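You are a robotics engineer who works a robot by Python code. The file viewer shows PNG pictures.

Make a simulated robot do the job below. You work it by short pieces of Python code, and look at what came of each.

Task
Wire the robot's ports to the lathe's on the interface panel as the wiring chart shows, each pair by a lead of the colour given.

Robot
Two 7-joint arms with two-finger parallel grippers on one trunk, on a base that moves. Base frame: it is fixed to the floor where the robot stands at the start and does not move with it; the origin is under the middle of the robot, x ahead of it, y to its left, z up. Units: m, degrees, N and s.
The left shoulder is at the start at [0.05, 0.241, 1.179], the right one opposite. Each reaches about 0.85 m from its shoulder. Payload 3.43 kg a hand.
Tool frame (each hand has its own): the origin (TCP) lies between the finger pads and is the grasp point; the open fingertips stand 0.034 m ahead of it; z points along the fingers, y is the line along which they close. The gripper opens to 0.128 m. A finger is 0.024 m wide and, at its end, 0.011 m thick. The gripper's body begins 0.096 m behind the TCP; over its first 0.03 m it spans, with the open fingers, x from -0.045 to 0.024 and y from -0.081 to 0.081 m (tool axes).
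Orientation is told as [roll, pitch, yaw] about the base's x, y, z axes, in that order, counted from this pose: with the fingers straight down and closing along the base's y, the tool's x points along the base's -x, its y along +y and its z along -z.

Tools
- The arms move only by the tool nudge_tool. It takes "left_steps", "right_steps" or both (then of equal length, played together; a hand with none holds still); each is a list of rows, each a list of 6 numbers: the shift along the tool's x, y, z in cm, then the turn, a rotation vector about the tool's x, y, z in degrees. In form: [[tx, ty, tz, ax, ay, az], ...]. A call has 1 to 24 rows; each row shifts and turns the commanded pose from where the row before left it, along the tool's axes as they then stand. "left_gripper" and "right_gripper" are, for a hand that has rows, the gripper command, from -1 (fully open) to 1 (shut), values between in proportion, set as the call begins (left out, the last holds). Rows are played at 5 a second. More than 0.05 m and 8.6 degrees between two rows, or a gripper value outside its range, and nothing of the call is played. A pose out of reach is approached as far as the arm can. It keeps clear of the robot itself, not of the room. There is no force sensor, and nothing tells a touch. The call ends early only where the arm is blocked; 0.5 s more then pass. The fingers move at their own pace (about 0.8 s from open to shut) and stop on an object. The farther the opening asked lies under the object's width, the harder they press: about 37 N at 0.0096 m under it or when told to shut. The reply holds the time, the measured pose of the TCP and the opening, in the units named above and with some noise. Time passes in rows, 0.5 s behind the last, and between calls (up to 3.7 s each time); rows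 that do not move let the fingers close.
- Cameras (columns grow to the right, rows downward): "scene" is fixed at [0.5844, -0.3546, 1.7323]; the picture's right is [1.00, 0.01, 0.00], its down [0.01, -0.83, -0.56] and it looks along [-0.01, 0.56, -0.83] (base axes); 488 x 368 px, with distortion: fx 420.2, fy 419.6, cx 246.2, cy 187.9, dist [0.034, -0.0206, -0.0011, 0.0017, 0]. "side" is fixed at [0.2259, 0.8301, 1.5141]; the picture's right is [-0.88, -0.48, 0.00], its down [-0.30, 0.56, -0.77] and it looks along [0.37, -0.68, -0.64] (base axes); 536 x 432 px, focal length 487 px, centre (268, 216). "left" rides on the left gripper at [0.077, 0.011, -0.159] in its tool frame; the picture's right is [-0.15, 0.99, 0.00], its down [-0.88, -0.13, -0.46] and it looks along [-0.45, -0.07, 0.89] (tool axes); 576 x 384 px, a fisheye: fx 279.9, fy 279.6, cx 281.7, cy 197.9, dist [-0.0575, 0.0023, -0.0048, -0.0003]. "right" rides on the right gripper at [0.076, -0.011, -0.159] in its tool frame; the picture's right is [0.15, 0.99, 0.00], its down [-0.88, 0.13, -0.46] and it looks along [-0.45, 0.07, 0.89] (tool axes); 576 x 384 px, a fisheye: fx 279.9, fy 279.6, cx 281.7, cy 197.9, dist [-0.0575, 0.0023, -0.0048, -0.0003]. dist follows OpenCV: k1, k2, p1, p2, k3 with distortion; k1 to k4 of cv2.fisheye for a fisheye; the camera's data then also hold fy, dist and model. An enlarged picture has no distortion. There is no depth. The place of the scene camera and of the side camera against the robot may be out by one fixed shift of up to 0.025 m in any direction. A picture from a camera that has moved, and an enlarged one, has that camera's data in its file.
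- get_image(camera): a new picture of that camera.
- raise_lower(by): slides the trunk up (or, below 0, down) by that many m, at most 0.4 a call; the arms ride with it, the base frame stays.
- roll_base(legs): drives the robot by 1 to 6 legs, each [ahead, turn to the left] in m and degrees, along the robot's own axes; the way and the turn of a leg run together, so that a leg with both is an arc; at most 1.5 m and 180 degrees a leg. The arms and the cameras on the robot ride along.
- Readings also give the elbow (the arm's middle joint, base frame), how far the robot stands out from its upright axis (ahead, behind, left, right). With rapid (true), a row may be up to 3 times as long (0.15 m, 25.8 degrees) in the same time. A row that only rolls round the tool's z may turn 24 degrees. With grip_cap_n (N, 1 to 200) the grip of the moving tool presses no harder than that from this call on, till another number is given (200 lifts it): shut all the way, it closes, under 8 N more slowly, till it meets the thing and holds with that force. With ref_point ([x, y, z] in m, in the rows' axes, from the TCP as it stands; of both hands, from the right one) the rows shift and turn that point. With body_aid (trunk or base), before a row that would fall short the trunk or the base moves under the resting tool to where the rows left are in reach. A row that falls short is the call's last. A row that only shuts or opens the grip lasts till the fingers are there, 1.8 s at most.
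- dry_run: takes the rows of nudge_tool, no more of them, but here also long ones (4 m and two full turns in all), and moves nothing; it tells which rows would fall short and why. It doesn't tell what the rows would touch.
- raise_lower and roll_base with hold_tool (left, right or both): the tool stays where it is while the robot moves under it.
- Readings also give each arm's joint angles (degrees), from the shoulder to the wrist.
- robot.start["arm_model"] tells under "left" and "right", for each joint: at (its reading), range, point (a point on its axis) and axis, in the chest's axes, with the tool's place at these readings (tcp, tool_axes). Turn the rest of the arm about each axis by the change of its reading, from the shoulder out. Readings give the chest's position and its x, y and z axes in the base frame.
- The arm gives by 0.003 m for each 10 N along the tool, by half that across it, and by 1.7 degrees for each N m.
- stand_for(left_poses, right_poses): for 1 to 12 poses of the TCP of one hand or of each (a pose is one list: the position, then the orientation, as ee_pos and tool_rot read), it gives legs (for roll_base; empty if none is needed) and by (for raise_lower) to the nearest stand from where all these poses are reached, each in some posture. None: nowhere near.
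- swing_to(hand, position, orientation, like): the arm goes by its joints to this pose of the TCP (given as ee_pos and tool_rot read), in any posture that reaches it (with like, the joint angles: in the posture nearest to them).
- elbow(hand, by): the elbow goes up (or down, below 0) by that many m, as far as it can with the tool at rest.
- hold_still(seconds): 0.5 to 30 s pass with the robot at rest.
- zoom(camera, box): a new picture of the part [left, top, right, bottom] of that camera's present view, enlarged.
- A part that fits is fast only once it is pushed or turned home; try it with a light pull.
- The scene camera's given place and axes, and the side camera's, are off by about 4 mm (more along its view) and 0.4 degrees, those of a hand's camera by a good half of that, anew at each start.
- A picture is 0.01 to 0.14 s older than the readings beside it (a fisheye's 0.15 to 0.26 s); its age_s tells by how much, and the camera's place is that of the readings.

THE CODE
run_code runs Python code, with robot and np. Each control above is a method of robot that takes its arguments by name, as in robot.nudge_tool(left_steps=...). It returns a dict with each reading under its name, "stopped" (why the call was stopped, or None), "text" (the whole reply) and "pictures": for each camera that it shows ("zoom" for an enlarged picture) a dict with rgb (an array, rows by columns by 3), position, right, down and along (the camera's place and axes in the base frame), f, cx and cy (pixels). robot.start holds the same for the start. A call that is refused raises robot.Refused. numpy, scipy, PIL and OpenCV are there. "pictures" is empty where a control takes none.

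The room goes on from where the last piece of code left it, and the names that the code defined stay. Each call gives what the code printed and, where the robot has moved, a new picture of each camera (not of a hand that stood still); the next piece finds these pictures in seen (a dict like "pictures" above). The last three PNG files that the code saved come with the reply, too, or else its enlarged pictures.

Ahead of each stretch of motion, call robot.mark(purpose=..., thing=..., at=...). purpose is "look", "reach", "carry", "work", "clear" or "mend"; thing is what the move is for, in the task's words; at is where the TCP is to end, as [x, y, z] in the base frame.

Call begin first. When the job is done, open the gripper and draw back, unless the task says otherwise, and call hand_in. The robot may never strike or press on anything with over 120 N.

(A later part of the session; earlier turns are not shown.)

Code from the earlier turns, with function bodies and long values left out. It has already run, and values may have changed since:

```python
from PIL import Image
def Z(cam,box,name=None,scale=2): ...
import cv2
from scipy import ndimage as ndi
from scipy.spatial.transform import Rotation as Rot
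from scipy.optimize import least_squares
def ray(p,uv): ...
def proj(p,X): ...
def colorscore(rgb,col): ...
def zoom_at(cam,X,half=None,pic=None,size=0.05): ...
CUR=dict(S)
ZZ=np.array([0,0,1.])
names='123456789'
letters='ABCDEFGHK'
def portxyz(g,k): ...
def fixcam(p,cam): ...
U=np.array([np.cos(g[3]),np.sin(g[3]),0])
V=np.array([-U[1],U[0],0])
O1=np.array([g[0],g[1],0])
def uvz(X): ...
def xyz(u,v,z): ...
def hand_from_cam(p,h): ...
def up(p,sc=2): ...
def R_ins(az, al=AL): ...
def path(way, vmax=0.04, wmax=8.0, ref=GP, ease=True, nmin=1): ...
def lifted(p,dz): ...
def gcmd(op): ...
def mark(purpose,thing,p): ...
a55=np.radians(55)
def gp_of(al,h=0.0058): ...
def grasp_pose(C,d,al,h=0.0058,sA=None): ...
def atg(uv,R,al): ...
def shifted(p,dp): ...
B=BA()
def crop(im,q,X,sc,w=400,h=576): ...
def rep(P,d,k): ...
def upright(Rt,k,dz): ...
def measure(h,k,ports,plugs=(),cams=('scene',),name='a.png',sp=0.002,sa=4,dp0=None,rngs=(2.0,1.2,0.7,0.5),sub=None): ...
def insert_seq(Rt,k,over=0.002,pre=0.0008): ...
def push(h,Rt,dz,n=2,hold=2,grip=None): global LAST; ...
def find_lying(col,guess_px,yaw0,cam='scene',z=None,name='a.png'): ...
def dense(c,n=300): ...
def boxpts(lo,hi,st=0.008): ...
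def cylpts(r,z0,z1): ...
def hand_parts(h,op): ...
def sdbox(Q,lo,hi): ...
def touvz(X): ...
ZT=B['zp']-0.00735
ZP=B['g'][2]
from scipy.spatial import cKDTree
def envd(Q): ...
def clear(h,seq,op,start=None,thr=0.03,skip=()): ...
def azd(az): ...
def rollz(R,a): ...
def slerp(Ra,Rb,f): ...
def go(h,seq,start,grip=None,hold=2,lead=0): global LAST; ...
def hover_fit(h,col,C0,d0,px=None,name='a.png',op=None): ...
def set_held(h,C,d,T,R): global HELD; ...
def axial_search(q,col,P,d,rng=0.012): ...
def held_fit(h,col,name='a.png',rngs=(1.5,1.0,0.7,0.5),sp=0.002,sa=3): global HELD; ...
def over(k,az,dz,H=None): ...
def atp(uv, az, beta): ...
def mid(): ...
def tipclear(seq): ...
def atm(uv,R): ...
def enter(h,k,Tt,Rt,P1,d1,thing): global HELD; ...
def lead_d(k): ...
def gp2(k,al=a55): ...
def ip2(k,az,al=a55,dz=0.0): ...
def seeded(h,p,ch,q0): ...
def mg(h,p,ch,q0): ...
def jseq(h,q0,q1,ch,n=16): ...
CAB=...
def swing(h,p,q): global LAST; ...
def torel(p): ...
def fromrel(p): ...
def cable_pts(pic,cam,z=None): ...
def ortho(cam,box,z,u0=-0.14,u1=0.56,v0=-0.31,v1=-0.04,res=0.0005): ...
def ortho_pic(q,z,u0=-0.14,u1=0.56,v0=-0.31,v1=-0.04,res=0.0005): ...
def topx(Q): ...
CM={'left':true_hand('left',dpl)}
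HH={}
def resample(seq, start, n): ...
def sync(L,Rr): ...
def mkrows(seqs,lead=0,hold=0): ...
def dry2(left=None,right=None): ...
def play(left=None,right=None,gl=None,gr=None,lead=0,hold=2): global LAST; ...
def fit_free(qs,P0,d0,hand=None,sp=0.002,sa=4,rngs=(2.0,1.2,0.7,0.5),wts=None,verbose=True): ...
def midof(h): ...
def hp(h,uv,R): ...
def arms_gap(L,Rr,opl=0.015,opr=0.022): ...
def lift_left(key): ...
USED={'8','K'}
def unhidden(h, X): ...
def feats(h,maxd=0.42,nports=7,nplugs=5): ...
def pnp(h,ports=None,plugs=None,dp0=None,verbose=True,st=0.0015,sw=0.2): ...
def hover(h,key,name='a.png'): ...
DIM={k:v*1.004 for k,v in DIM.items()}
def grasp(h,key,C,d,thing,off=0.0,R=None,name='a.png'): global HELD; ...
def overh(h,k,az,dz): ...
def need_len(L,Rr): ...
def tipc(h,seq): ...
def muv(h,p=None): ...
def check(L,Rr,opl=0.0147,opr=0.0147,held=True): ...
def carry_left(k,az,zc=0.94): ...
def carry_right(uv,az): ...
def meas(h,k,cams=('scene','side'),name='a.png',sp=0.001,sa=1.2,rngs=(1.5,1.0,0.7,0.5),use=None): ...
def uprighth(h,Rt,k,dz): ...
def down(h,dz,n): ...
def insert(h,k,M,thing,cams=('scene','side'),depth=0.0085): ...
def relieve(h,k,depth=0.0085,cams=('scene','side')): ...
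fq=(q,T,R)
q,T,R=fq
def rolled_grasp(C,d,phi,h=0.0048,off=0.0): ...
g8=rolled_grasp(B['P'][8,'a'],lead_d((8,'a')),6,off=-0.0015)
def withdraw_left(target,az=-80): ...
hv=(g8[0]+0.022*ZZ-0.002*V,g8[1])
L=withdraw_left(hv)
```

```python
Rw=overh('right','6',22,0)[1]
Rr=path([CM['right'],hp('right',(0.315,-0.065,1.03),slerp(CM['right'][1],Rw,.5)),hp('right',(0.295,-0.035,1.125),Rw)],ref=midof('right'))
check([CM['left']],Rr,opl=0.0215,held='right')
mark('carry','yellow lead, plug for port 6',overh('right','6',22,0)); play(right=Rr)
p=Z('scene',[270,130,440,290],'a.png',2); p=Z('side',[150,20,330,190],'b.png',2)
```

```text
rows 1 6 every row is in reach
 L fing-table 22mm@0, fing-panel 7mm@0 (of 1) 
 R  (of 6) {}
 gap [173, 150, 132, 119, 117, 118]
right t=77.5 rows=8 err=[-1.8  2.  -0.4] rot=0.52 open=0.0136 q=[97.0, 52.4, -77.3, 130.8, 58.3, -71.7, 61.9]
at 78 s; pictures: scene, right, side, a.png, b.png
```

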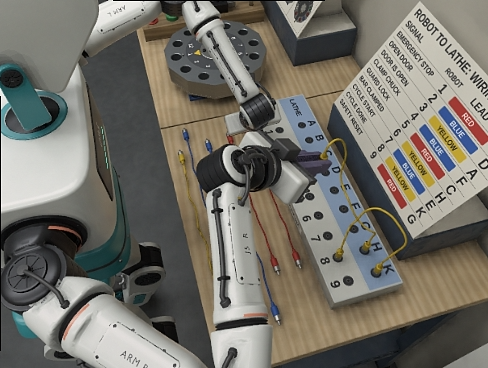

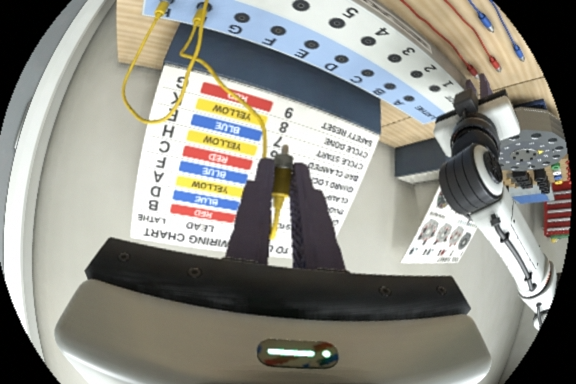

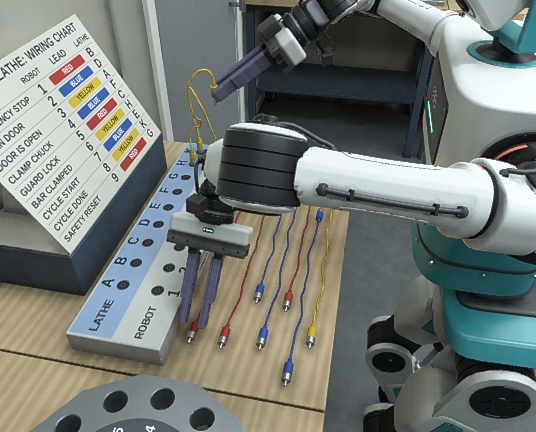

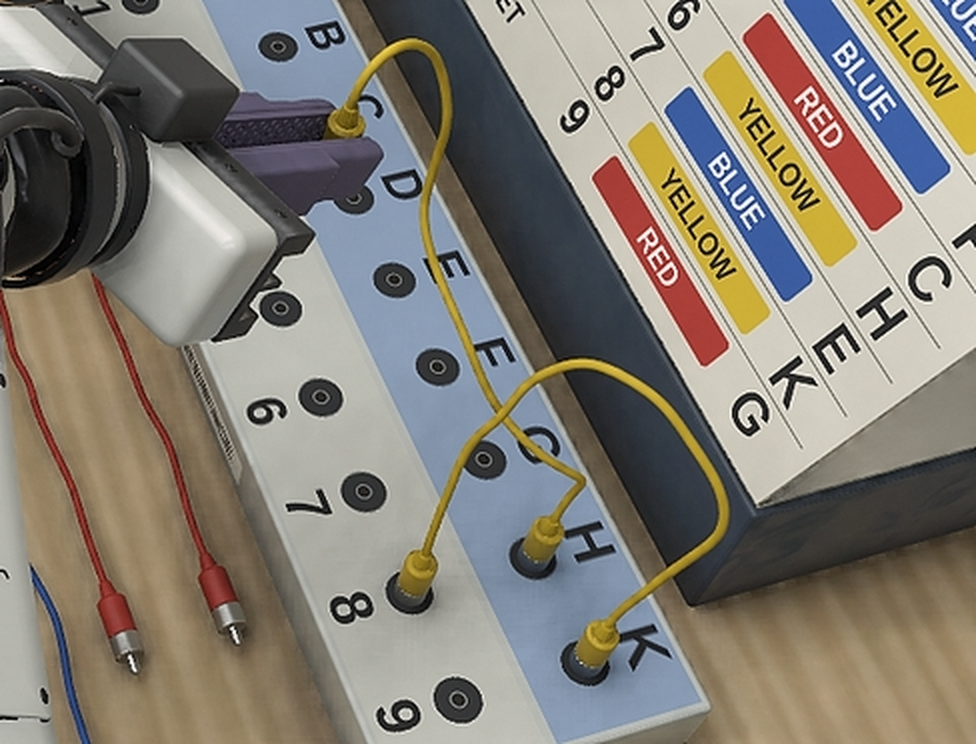

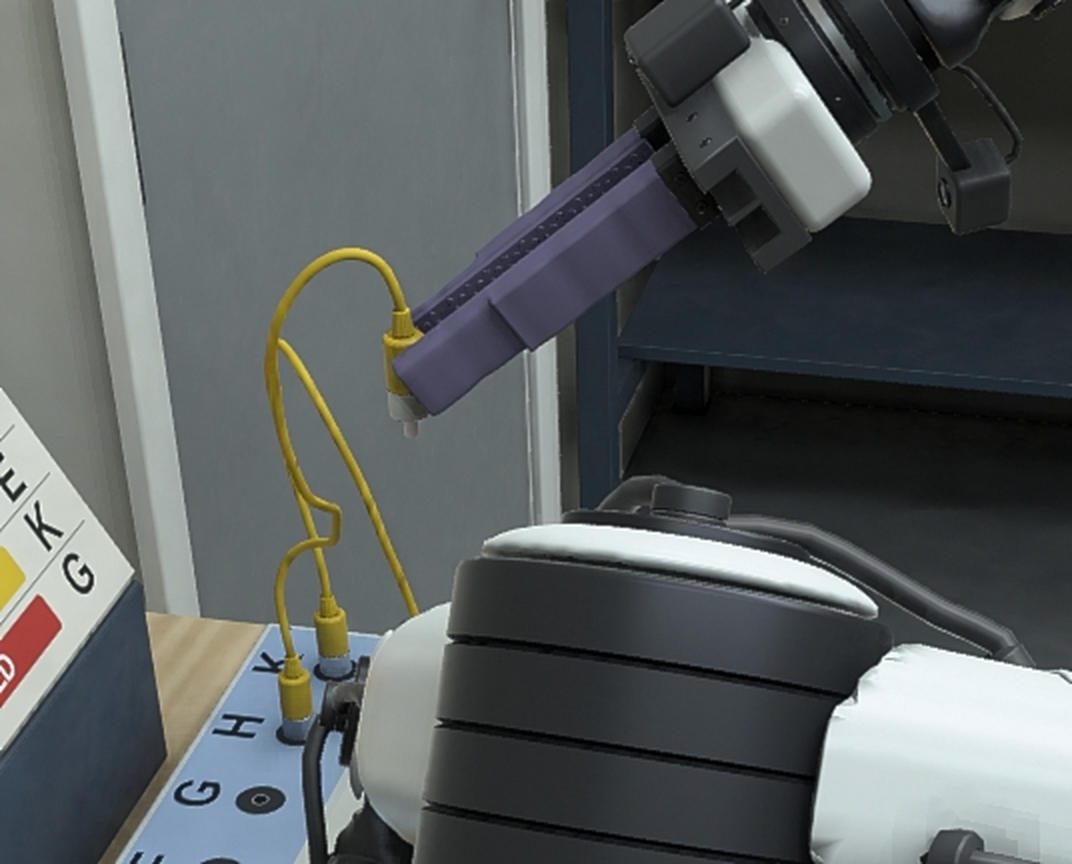

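```python
tg=overh('right','6',22,0.0145)
Rr=path([CM['right'],hp('right',(0.32,0.003,1.172),Rw)],ref=midof('right'),vmax=0.025)
Rr+=path([Rr[-1],hp('right',(0.285,-0.015,1.13),Rw),hp('right',(0.268,-0.015,1.05),Rw),hp('right',(0.275,-0.005,0.98),Rw)],ref=midof('right'),vmax=0.035)
check([CM['left']],Rr,opl=0.0215,held='right')
play(right=Rr,hold=0)
p=Z('scene',[270,130,440,290],'a.png',2); p=Z('side',[150,20,330,190],'b.png',2)
```

```text
rows 1 12 every row is in reach
 L fing-table 22mm@0, fing-panel 7mm@0 (of 1) 
 R  (of 12) {}
 gap [124, 138, 153, 159, 143, 118, 104, 92, 76, 70, 76, 82]
right t=80.5 rows=12 err=[ 0.2 -1.2 -0.3] rot=0.45 open=0.0136 q=[80.0, 48.1, -89.2, 126.3, 30.4, -62.0, 70.3]
at 80 s; pictures: scene, right, side, a.png, b.png
```

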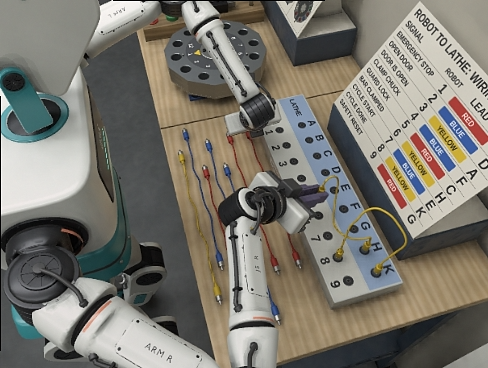

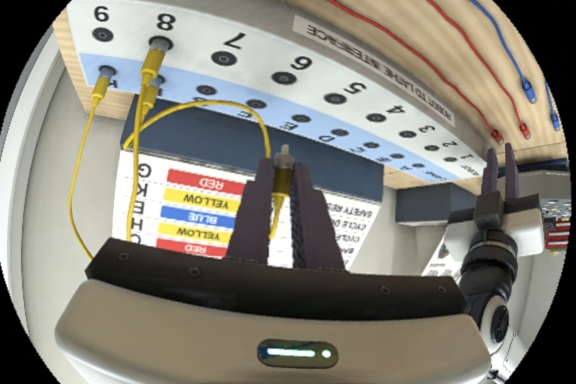

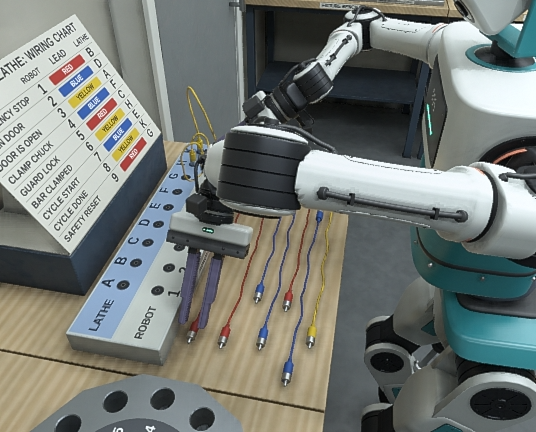

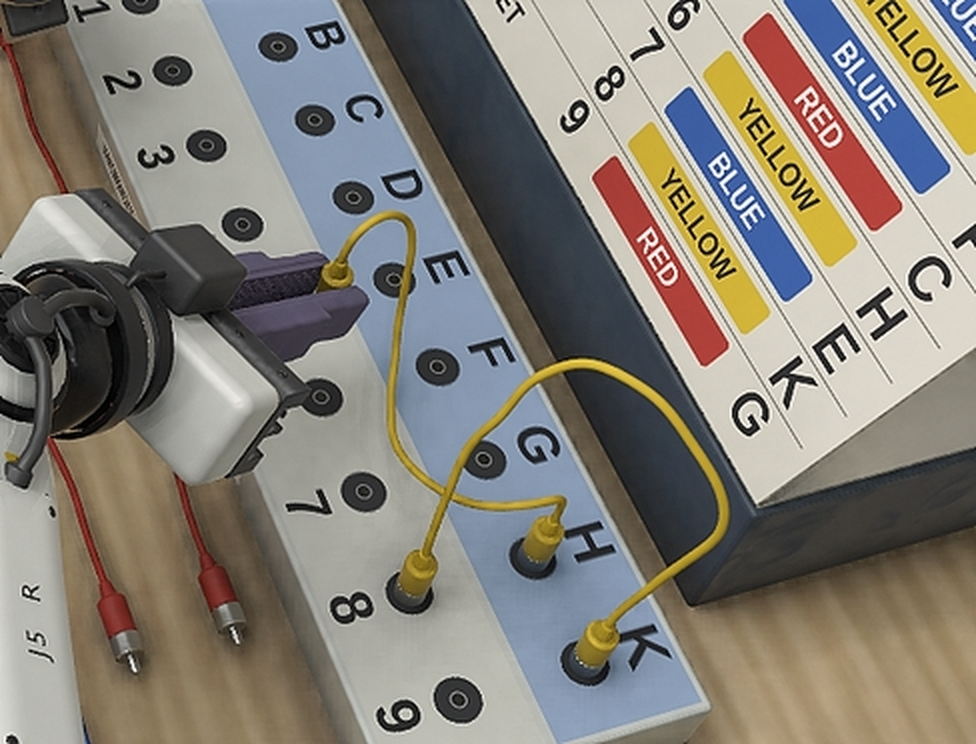

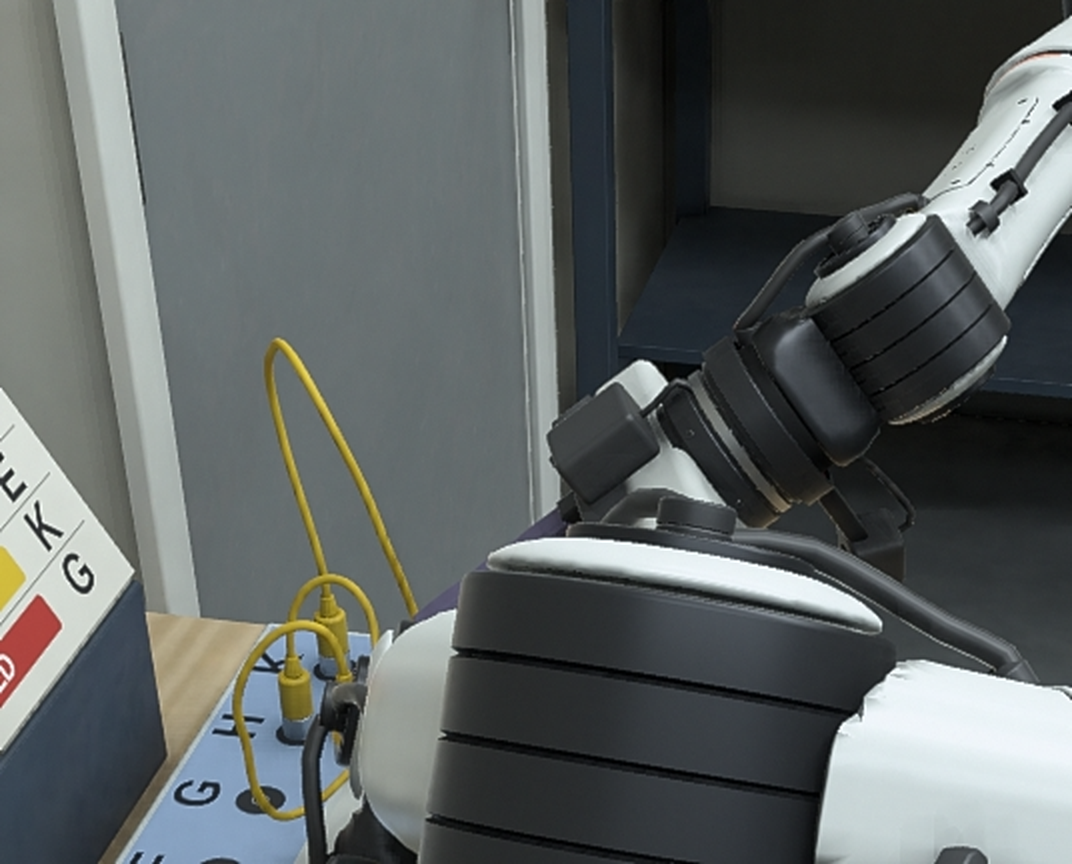

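```python
def fit_cable(col,views,init,ends,L=0.352,N=29,name='a.png',other=()):
    # init: rough polyline in uvz; ends: [(boot end uvz, direction uvz)]*2
    def W(Q): return O1+Q[:,:1]*U+Q[:,1:2]*V+Q[:,2:]*ZZ
    dts=[]
    for q in views:
        m=(colorscore(q['rgb'],col)>0.55).astype(np.uint8); m=cv2.morphologyEx(m,cv2.MORPH_OPEN,np.ones((2,2),np.uint8))
        ins=cv2.distanceTransform(m,cv2.DIST_L2,5); dts.append(cv2.GaussianBlur(cv2.distanceTransform(1-m,cv2.DIST_L2,5)+np.maximum(0,1.5-ins)*m*0.5+(1-m)*0.75,(0,0),0.8))
    Q=dense(np.array(init,float),N); ds=L/(N-1)
    A=np.array([ends[0][0],ends[0][0]+ds*0.98*np.array(ends[0][1])]); Bq=np.array([ends[1][0]+ds*0.98*np.array(ends[1][1]),ends[1][0]])
    def full(x): return np.vstack([A[:1],x.reshape(-1,3)/1000,Bq[1:]])
    x=(Q[1:-1]*1000).ravel()
    for sc in(20,8,3):
        def f(x):
            Q=full(x); r=[(np.linalg.norm(np.diff(Q,axis=0),axis=1)-ds)*1000*1.0,(np.diff(Q,2,axis=0)*1000*0.25).ravel(),(Q[1]-A[1])*300,(Q[-2]-Bq[0])*300,np.minimum(Q[:,2]-ZP-0.002,0)*1000*(Q[:,1]>-0.049)]
            X=W(np.vstack([Q,(Q[1:]+Q[:-1])/2]))
            for q,dt in zip(views,dts):
                uv=proj(q,X); d=ndi.map_coordinates(dt,[uv[:,1],uv[:,0]],order=1,mode='nearest')*((X-q['position'])@q['along'])/q['f']*1000
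                r.append(0.7*sc*d/np.sqrt(sc*sc+d*d))
            return np.concatenate(r)
        x=least_squares(f,x,diff_step=1e-4,max_nfev=40).x
    Q=full(x); ims=[]
    for q in views:
        im=q['rgb'].copy()
        for u in proj(q,W(Q)): cv2.circle(im,(int(round(u[0])),int(round(u[1]))),2,(255,0,255),-1)
        ims.append(cv2.resize(im,(int(im.shape[1]*480/im.shape[0]),480)))
    Image.fromarray(np.hstack(ims)).save(name); return Q
def boot(k): X=portxyz(B['g'],k); return (uvz(X)+[0,0,0.0415],[0,0,1])
def booth(h):
    T,R=CM[h]; d=R@HH[h]['d']; return (uvz(T+R@HH[h]['P']-DIM['lt']*d),[-d@U,-d@V,-d[2]])
def near_ports(Q):
    D=dense(Q,300); out={}
    for k in names+letters:
        if k in USED: continue
        e=D-uvz(portxyz(B['g'],k)); i=np.argmin(np.hypot(e[:,0],e[:,1])+np.maximum(e[:,2]-0.05,0))
        if np.hypot(*e[i,:2])<0.045: out[k]=(e[i]*1000).round().astype(int).tolist()
    return out
vs=[fixcam(Z('scene',[290,160,420,280]),'scene'),fixcam(Z('side',[160,90,260,200]),'side'),fixcam(Z('right',[110,60,310,260]),'right')]
Q=fit_cable('Y',vs,[boot('H')[0],(0.39,0.05,0.965),(0.36,0.03,0.93),(0.32,0.02,0.915),(0.29,0.03,0.97),(0.28,0.02,1.04),booth('right')[0]],[boot('H'),booth('right')])
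print(Q.round(3).tolist()); print(near_ports(Q))
```

```text
[[0.393, 0.064, 0.925], [0.395, 0.064, 0.938], [0.397, 0.061, 0.949], [0.398, 0.053, 0.958], [0.395, 0.042, 0.954], [0.389, 0.037, 0.944], [0.381, 0.033, 0.935], [0.371, 0.028, 0.93], [0.362, 0.019, 0.927], [0.351, 0.014, 0.924], [0.339, 0.013, 0.92], [0.327, 0.014, 0.916], [0.315, 0.018, 0.913], [0.304, 0.024, 0.911], [0.294, 0.03, 0.911], [0.283, 0.034, 0.916], [0.276, 0.037, 0.925], [0.271, 0.038, 0.936], [0.271, 0.037, 0.948], [0.277, 0.032, 0.958], [0.284, 0.027, 0.968], [0.288, 0.024, 0.979], [0.288, 0.024, 0.992], [0.283, 0.026, 1.003], [0.274, 0.026, 1.011], [0.268, 0.018, 1.018], [0.27, 0.006, 1.018], [0.274, -0.002, 1.011], [0.275, -0.005, 0.999]]
{'6': [15, 28, 27], '7': [1, 13, 36], 'F': [-8, -26, 49]}
at 80 s; pictures: a.png
```

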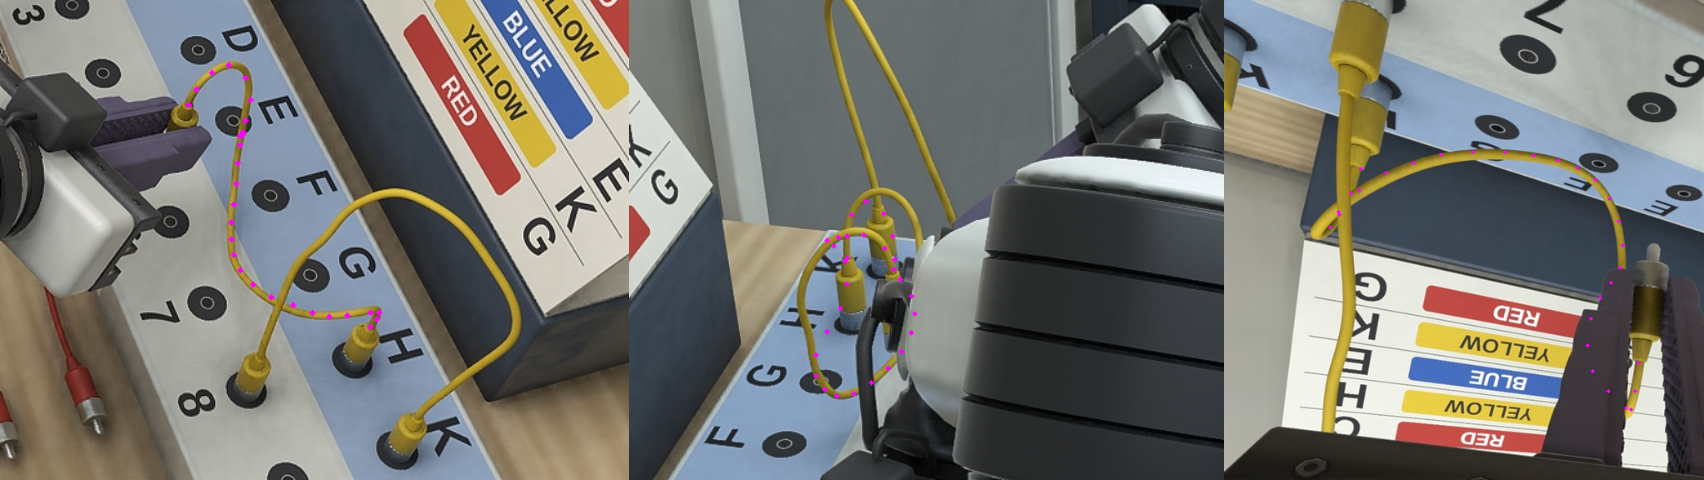

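```python
Rr=path([CM['right'],lifted(tg,0.02),tg],ref=midof('right'),vmax=0.025)
mark('carry','yellow lead, plug for port 6',overh('right','6',22,0)); play(right=Rr)
M=meas('right','6')
p=Z('scene',[280,170,420,290],'c.png',2)
```

```text
right t=81.8 rows=6 err=[-1.7 -0.9 -0.8] rot=0.45 open=0.0136 q=[72.4, 47.6, -92.4, 121.9, 20.0, -57.0, 72.8]
right dt [ 0.2  1.6 -0.5] dw [ 0.23 -0.06  0.03] sd [0.14 0.1  0.09] 7:0.05 9:0.03 6:0.05 5:0.08 G:0.09 4:0.05 3:0.04 5a:0.36
 rigid tip-port uvz mm [-1.45  0.53  3.6 ] tilt(u,v) deg [ 0.1 -0.2] sleeve gap 13.06
 hand  tip-port uvz mm [-1.44  0.42  3.74] tilt(u,v) deg [ 0.3 -0.2] sleeve gap 13.19
 all   tip-port uvz mm [-1.54  0.48  3.73] tilt(u,v) deg [ 0.1 -0.1] sleeve gap 13.18 ['scene', 'side']
at 82 s; pictures: scene, right, side, a.png, c.png
```

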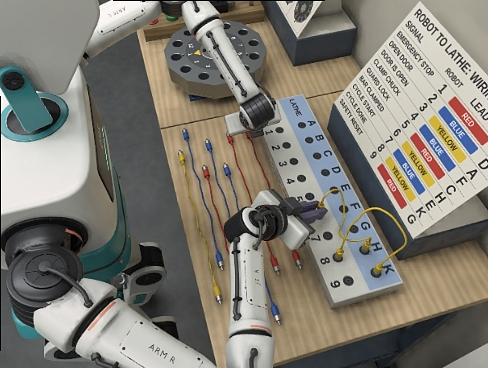

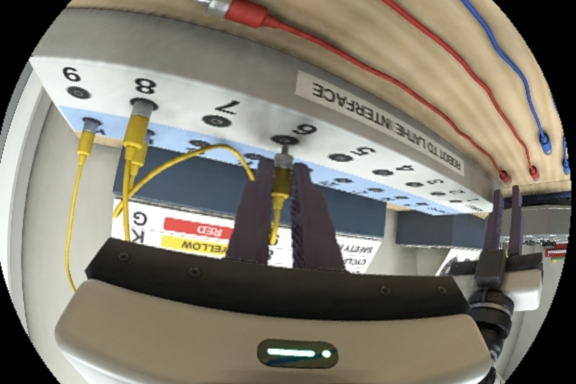

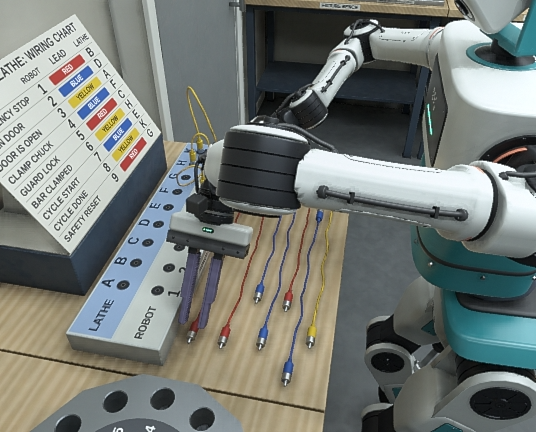

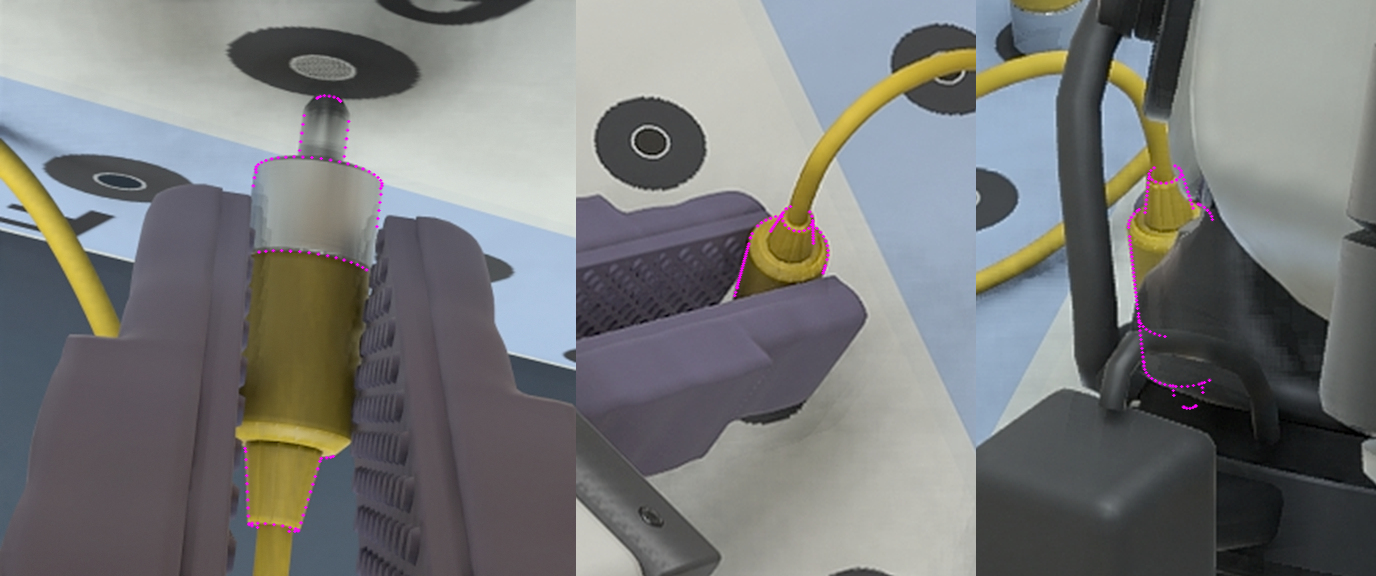

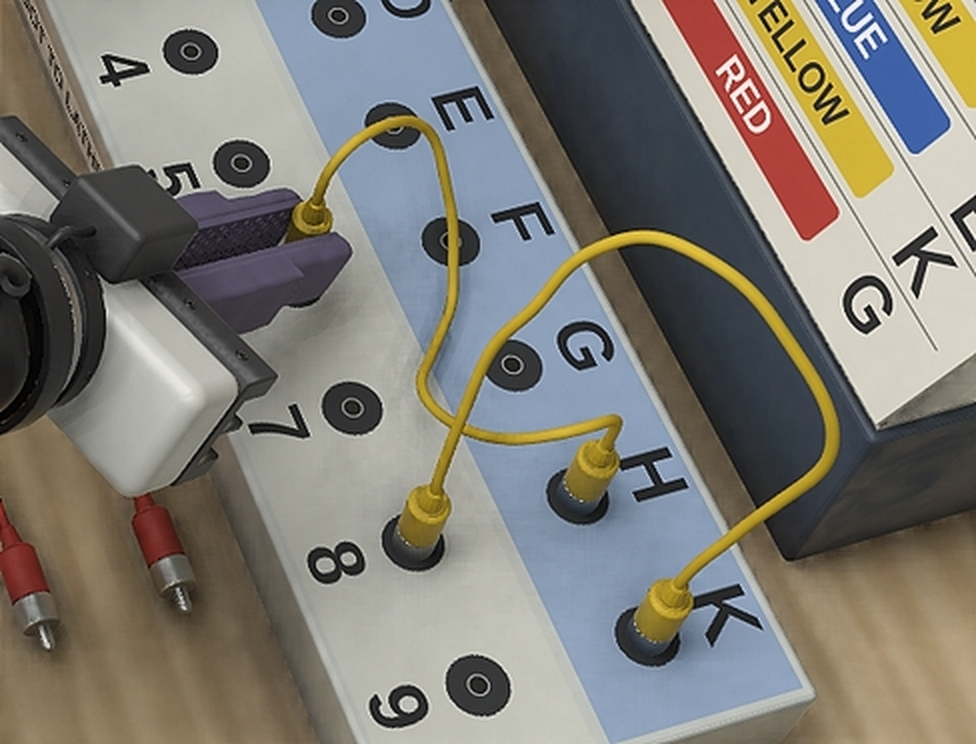

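```python
M,ok=insert('right','6',M,'yellow lead, plug into port 6',cams=('scene',)); print(ok)
if ok: ok=relieve('right','6',cams=('scene',))
```

```text
right t=82.9 rows=5 err=[-0.1 -1.3  4.5] rot=0.48 open=0.0136 q=[70.8, 48.0, -92.4, 121.7, 17.7, -55.8, 73.6]
right dt [ 0.2  1.3 -0.2] dw [ 0.11 -0.06 -0.05] sd [0.14 0.1  0.1 ] 7:0.03 9:0.03 5:0.07 G:0.05 4:0.10 3:0.09 D:0.09 8b:0.45 5a:0.37
 rigid tip-port uvz mm [-0.26  0.21 -1.44] tilt(u,v) deg [-0.4  0.3] sleeve gap 8.01
 hand  tip-port uvz mm [-0.23  0.25 -1.42] tilt(u,v) deg [-0.3  0.2] sleeve gap 8.03
 all   tip-port uvz mm [-0.14  0.13 -1.41] tilt(u,v) deg [-0.3  0.2] sleeve gap 8.04 ['scene']
right t=84.4 rows=7 err=[ 0.5 -1.1 10.6] rot=1.01 open=0.0136 q=[70.7, 47.9, -94.0, 121.2, 15.3, -55.1, 75.4]
right dt [-0.3  0.6 -2.2] dw [ 0.06 -0.06 -0.07] sd [0.14 0.11 0.1 ] 7:0.03 9:0.03 5:0.03 G:0.21 4:0.10 3:0.02 D:0.04 8b:0.38
 rigid tip-port uvz mm [-0.27  0.22 -9.09] tilt(u,v) deg [-0.5  0.9] sleeve gap 0.37
 hand  tip-port uvz mm [-0.43  0.73 -9.08] tilt(u,v) deg [-0.6  1.1] sleeve gap 0.37
 all   tip-port uvz mm [-0.25  0.19 -9.02] tilt(u,v) deg [-0.5  0.7] sleeve gap 0.43 ['scene']
True
right t=85.3 rows=4 err=[-0.1 -1.3 -0.3] rot=0.30 open=0.0136 q=[71.5, 47.8, -93.8, 121.3, 17.5, -55.6, 74.5]
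right dt [ 0.   1.5 -0.8] dw [0.07 0.06 0.05] sd [0.14 0.09 0.09] 7:0.03 9:0.06 5:0.09 G:0.06 4:0.03 3:0.12 D:0.14 8b:0.42 5a:0.37
 rigid tip-port uvz mm [-0.29  0.19 -9.04] tilt(u,v) deg [-0.3 -0.1] sleeve gap 0.41
 hand  tip-port uvz mm [-0.43  0.56 -9.  ] tilt(u,v) deg [-0.3  0.1] sleeve gap 0.45
 all   tip-port uvz mm [-0.32  0.25 -8.96] tilt(u,v) deg [-0.3 -0.2] sleeve gap 0.49 ['scene']
holds
at 85 s; pictures: scene, right, side, a.png, b.png
```

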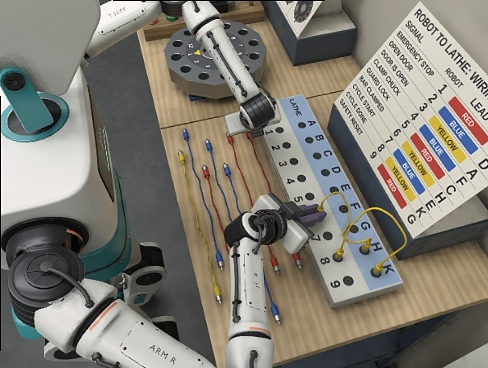

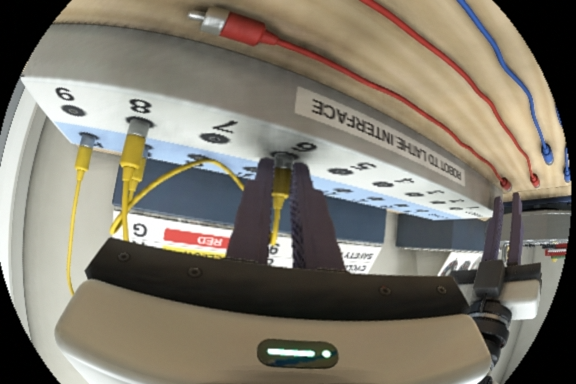

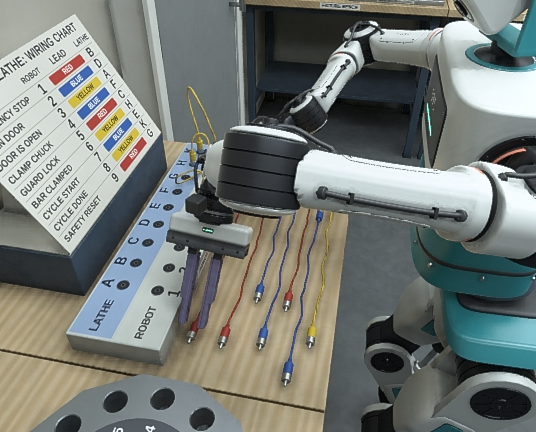

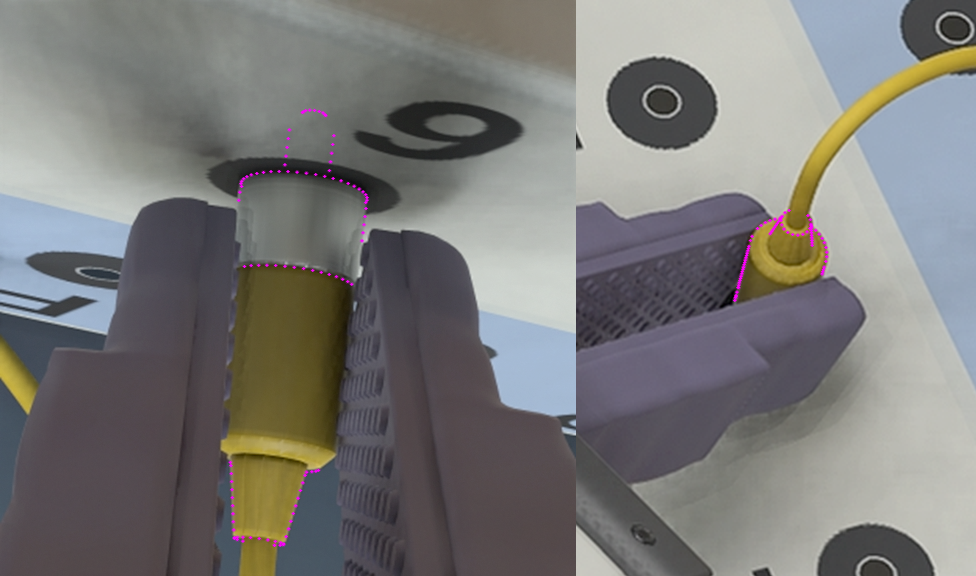

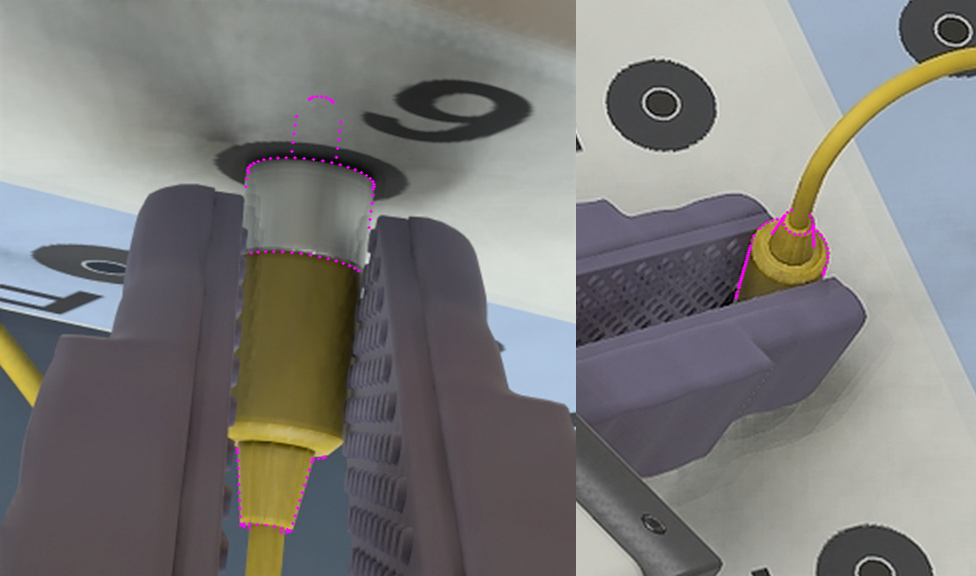

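```python
C,C1,d1=hover('left',(8,'a'))
dp=pnp('left',verbose=False); q=shifted(fixcam(Z('left',[265,70,365,170]),'left'),dp); im=up(q)
for v,z,c in((-0.049,ZT,(255,0,255)),(-0.049,ZP,(0,255,0))):
    for u in np.arange(-0.11,-0.03,0.005):
        uv=(proj(q,xyz(u,v,z))[0]+.5)*2-.5; cv2.circle(im,(int(uv[0]),int(uv[1])),2,c,-1)
Image.fromarray(im).save('b.png'); print(uvz(C))
```

```text
left dt [-0.4  1.6 -0.9] dw [ 0.05  0.02 -0.09] sd [0.24 0.15 0.2 ] 1:0.03 A:0.01 4a:0.30 2a:0.06 1a:0.11
plug moved: on plane [ 0.2 -0.   0. ] free [0.2 0.2 0.1] yaw -0.1 pitch -0.2 | hand - cmd [-2.   1.7 -0.6]
[-0.0369 -0.0751  0.8454]
at 85 s; pictures: a.png, b.png
```

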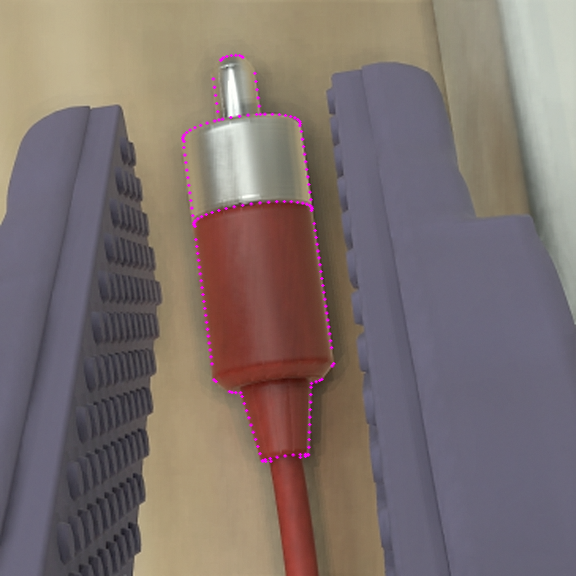

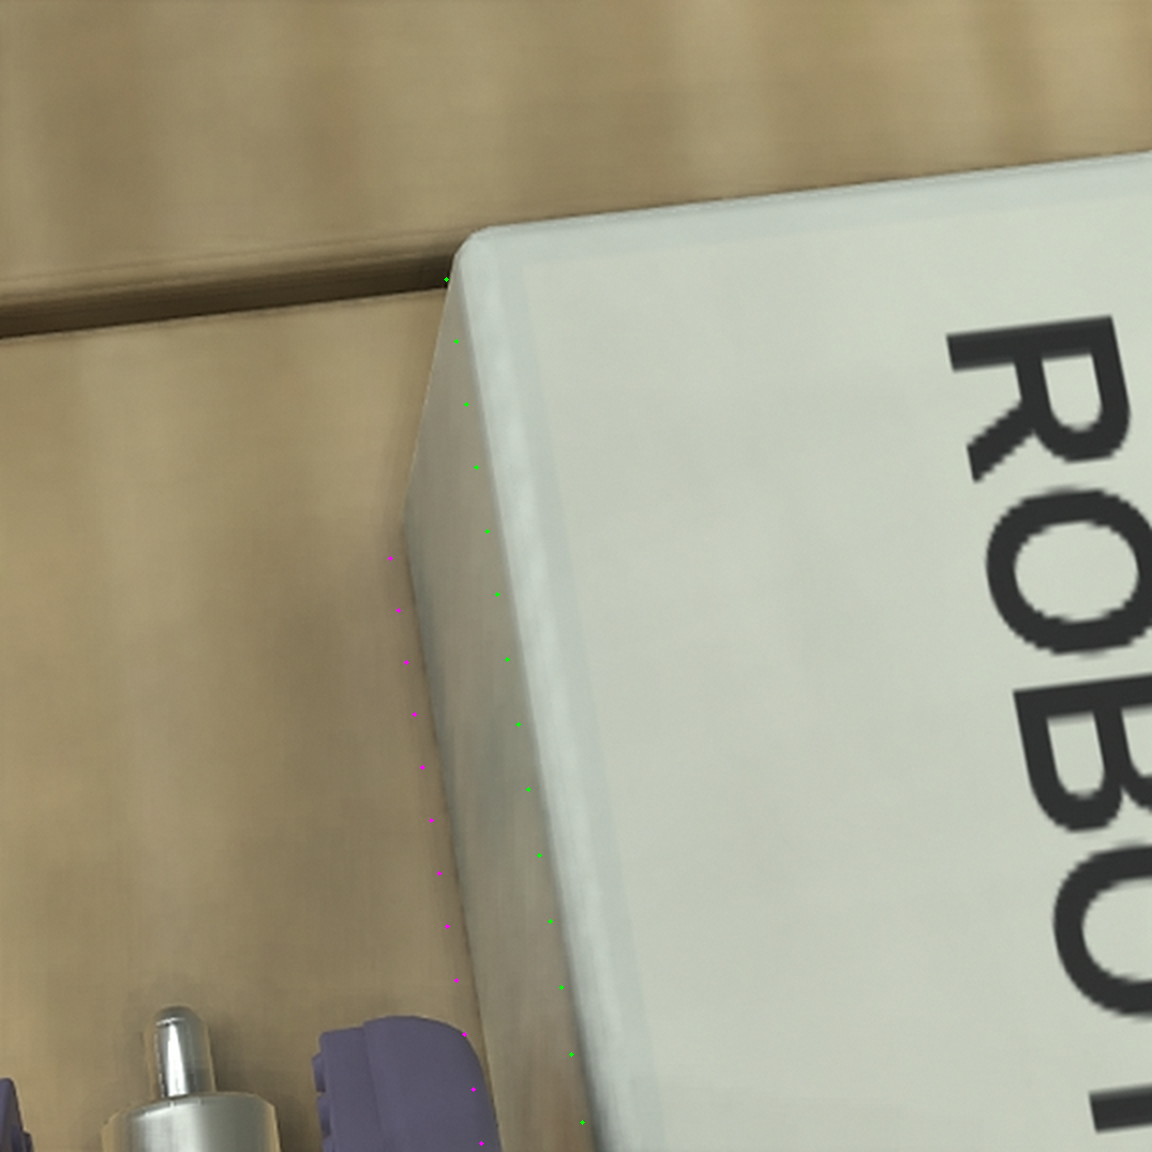

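```python
def envd(Q):
    ch_=np.maximum(sdbox(Q,[-0.015,0.146,0],[0.423,0.36,1.21]),(Q[:,2]-0.946)*0.5-(Q[:,1]-0.146)*0.866)
    out=dict(table=sdbox(Q,[-1,-0.306,0],[0.556,0.36,ZT]),panel=sdbox(Q,[-0.114,-0.048,0],[0.487,0.113,ZP]),chart=ch_,turret=np.maximum(np.hypot(Q[:,0]+0.34,Q[:,1]+0.087)-0.15,Q[:,2]-0.93),
        chart2=sdbox(Q,[-0.6,0.13,0],[-0.14,0.36,1.2]))
    if USED:
        pp=np.array([uvz(portxyz(B['g'],k)) for k in USED]); rr=np.hypot(Q[:,None,0]-pp[:,0],Q[:,None,1]-pp[:,1]).min(1)-0.0075
        out['plugs']=np.hypot(np.maximum(rr,0),np.maximum(Q[:,2]-ZP-0.041,0))
    for k,c in CAB.items(): out[k]=cKDTree(dense(c,200)).query(Q)[0]-0.002
    return out
g8=rolled_grasp(C,d1,4,h=0.0052,off=-0.0012)
grasp('left',(8,'a'),C,d1,'red lead, plug for port G',R=g8)
```

```text
fing-table 1mm@1, fing-panel 2mm@1 (of 2)
left t=86.0 rows=2 err=[-1.8 -1.7  1.3] rot=0.47 open=0.0217 q=[101.8, 14.6, -127.0, 89.6, 87.8, -88.7, -17.0]
t 86.8 opening 0.0136 None
n [75] med res 0.068
held: planned [10.3  0.  43.1] [0.819 0.    0.574] seen [ 9.8 -0.3 43.2] [ 0.817 -0.013  0.577] h 4.8 sA 23.8 alpha 54.8
at 87 s; pictures: scene, left, side, a.png
```

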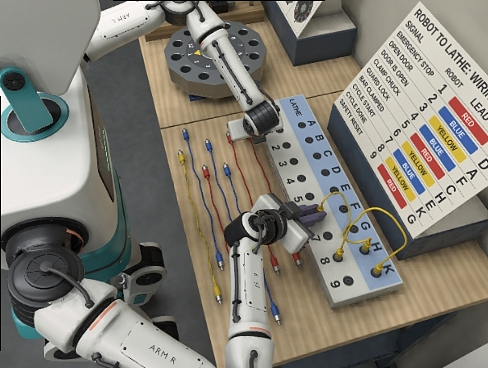

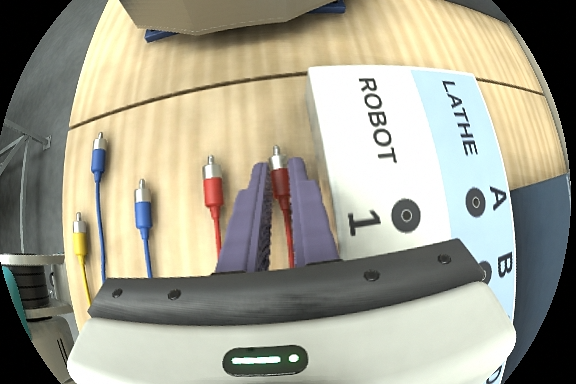

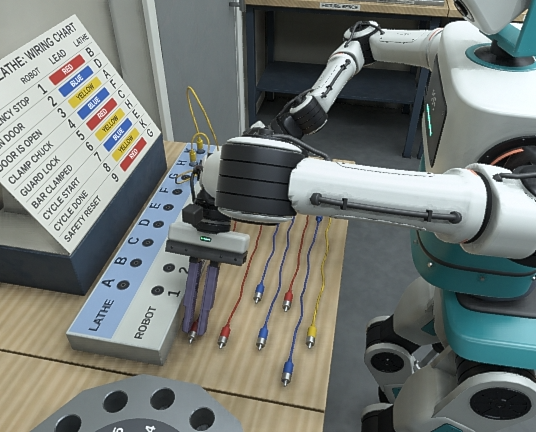

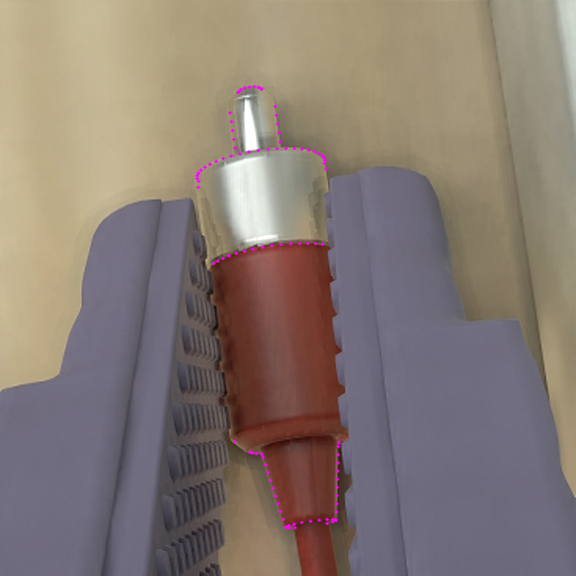

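```python
CAB['6H']=np.array([(0.393,0.064,0.925),(0.397,0.058,0.96),(0.39,0.04,0.95),(0.36,0.025,0.91),(0.33,0.027,0.887),(0.30,0.045,0.91),(0.28,0.045,0.96),(0.278,0.02,0.97),(0.28,0,0.925)])
def lift_left(dv=0.0):
    u,v,z=muv('left'); R0_=CM['left'][1]; d=R0_@HH['left']['d']; az=np.degrees(np.arctan2(d@U,-d@V)); R1=R_ins(az,np.radians(5))
    return path([CM['left'],hp('left',(u+0.003,v+0.5*dv,z+0.016),slerp(R0_,R1,.2)),hp('left',(u+0.022,v+dv,z+0.034),R1)],ref=midof('left'))
def withdraw_right(target,az):
    T,R=CM['right']; l=azd(az); w1=(T+0.028*l+0.016*ZZ,R); u0,v0,z0=uvz(w1[0]+R@gp_of(a55)); u1,v1,z1=uvz(target[0]+target[1]@gp_of(a55))
    s1=path([CM['right'],w1],vmax=0.02,ease=False)
    way=[w1,atg((u0+0.5*(u1-u0),min(v0-0.035,v0+0.55*(v1-v0)),0.94),slerp(R,target[1],.45),a55),(target[0]+0.03*ZZ,slerp(R,target[1],.93)),target]
    return s1+path(way,ref=gp_of(a55),wmax=8.3)
g8b=rolled_grasp(B['P'][8,'b'],lead_d((8,'b')),4,h=0.0052); hv=(g8b[0]+0.022*ZZ-0.003*V,g8b[1])
L=lift_left(-0.008); Rr=withdraw_right(hv,22); check(L,Rr,opr=0.0215,held='left')
```

```text
rows 7 17 every row is in reach
 L fing-table 4mm@0, fing-panel 6mm@0 (of 7) {'table': 13}
 R fing-table 23mm@16, fing-panel 9mm@15, fing-plugs 3mm@0, fing-6H 12mm@0 (of 17) 
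 gap [142, 180, 207, 229, 248, 260, 266, 266, 265, 263, 254, 236, 211, 186, 161, 142, 134]
at 87 s; pictures: scene, side
```

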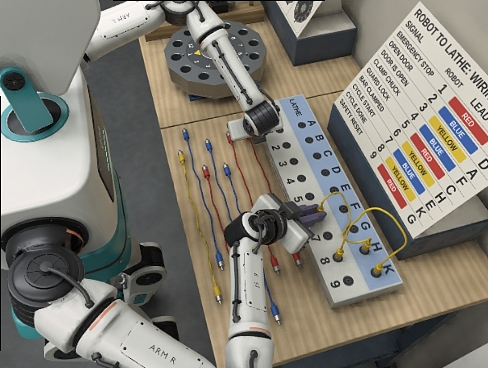

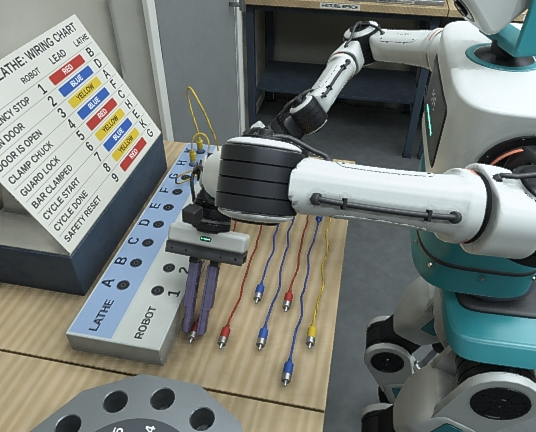

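```python
mark('reach','red lead, plug for port 9',g8b)
play(L,Rr,gr=gcmd(0.0215),lead=1)
C,C1,d1=hover('right',(8,'b')); print(uvz(C))
```

```text
left t=91.9 rows=20 err=[-0.1 -2.2  0.6] rot=0.38 open=0.0135 q=[104.5, 44.5, -115.6, 99.1, 101.4, -69.3, -39.7]
right t=91.9 rows=20 err=[-0.5  0.1  2.1] rot=0.32 open=0.0217 q=[95.1, 9.7, -112.8, 84.1, 84.3, -101.5, -15.2]
right dt [ 0.9 -0.9 -0.8] dw [-0.16 -0.06  0.03] sd [0.18 0.15 0.22] 7:0.09 G:0.08 9:0.07 4b:0.23 5b:0.08 3b:0.09 1b:0.16
plug moved: on plane [ 3.7 -1.7  0. ] free [ 3.5 -1.5  0.5] yaw 0.2 pitch -0.5 | hand - cmd [ 0.4 -0.8  1.3]
[ 0.3538 -0.0787  0.8454]
at 92 s; pictures: scene, right, left, side, a.png
```

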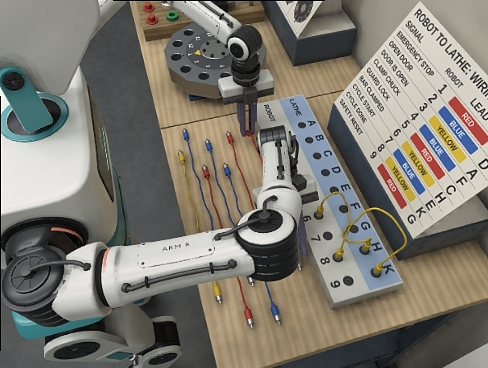

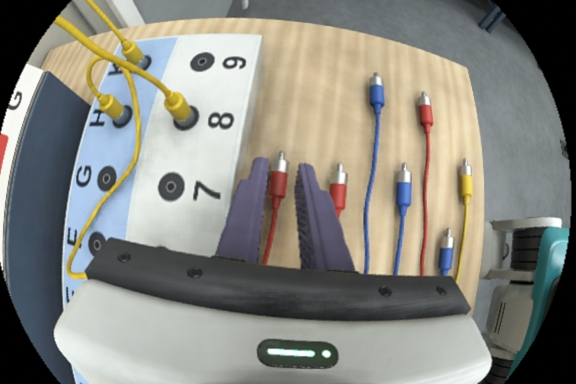

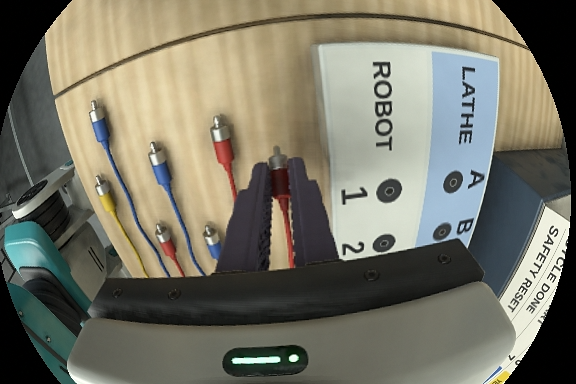

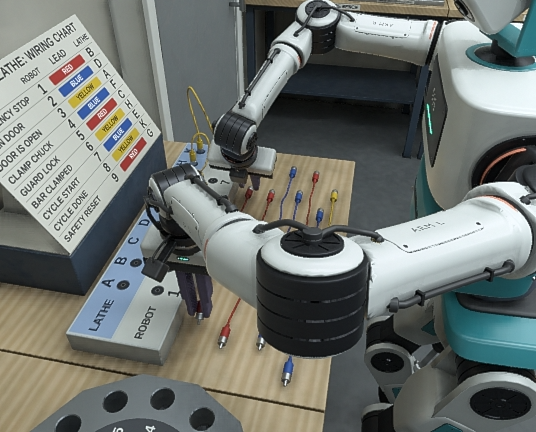

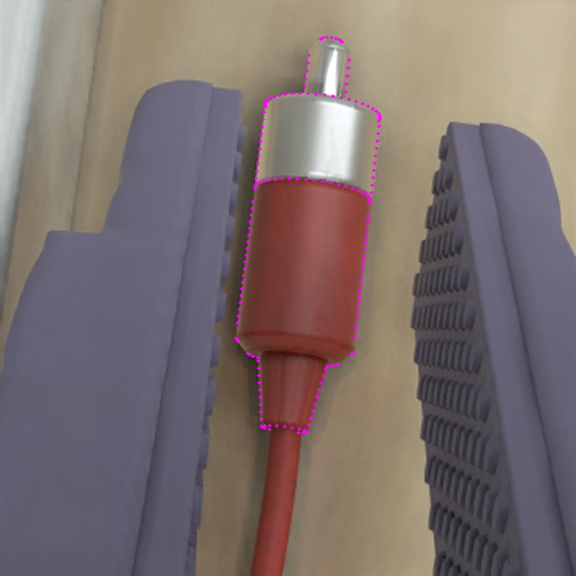

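```python
g8b=rolled_grasp(C,d1,2,h=0.0058,off=-0.0005)
grasp('right',(8,'b'),C,d1,'red lead, plug for port 9',R=g8b)
p=Z('scene',[290,170,430,290],'b.png',2)
```

```text
fing-table 1mm@2, fing-panel 4mm@2 (of 3)
right t=93.0 rows=3 err=[-1.1 -1.   1.8] rot=0.41 open=0.0217 q=[92.3, 9.2, -113.7, 81.2, 83.1, -99.9, -17.6]
t 93.7 opening 0.0135 None
n [84] med res 0.073
held: planned [10.7  0.  42.5] [0.819 0.    0.574] seen [10.7 -0.1 43.2] [ 0.82  -0.003  0.573] h 5.2 sA 24.5 alpha 55.0
at 94 s; pictures: scene, right, side, a.png, b.png
```

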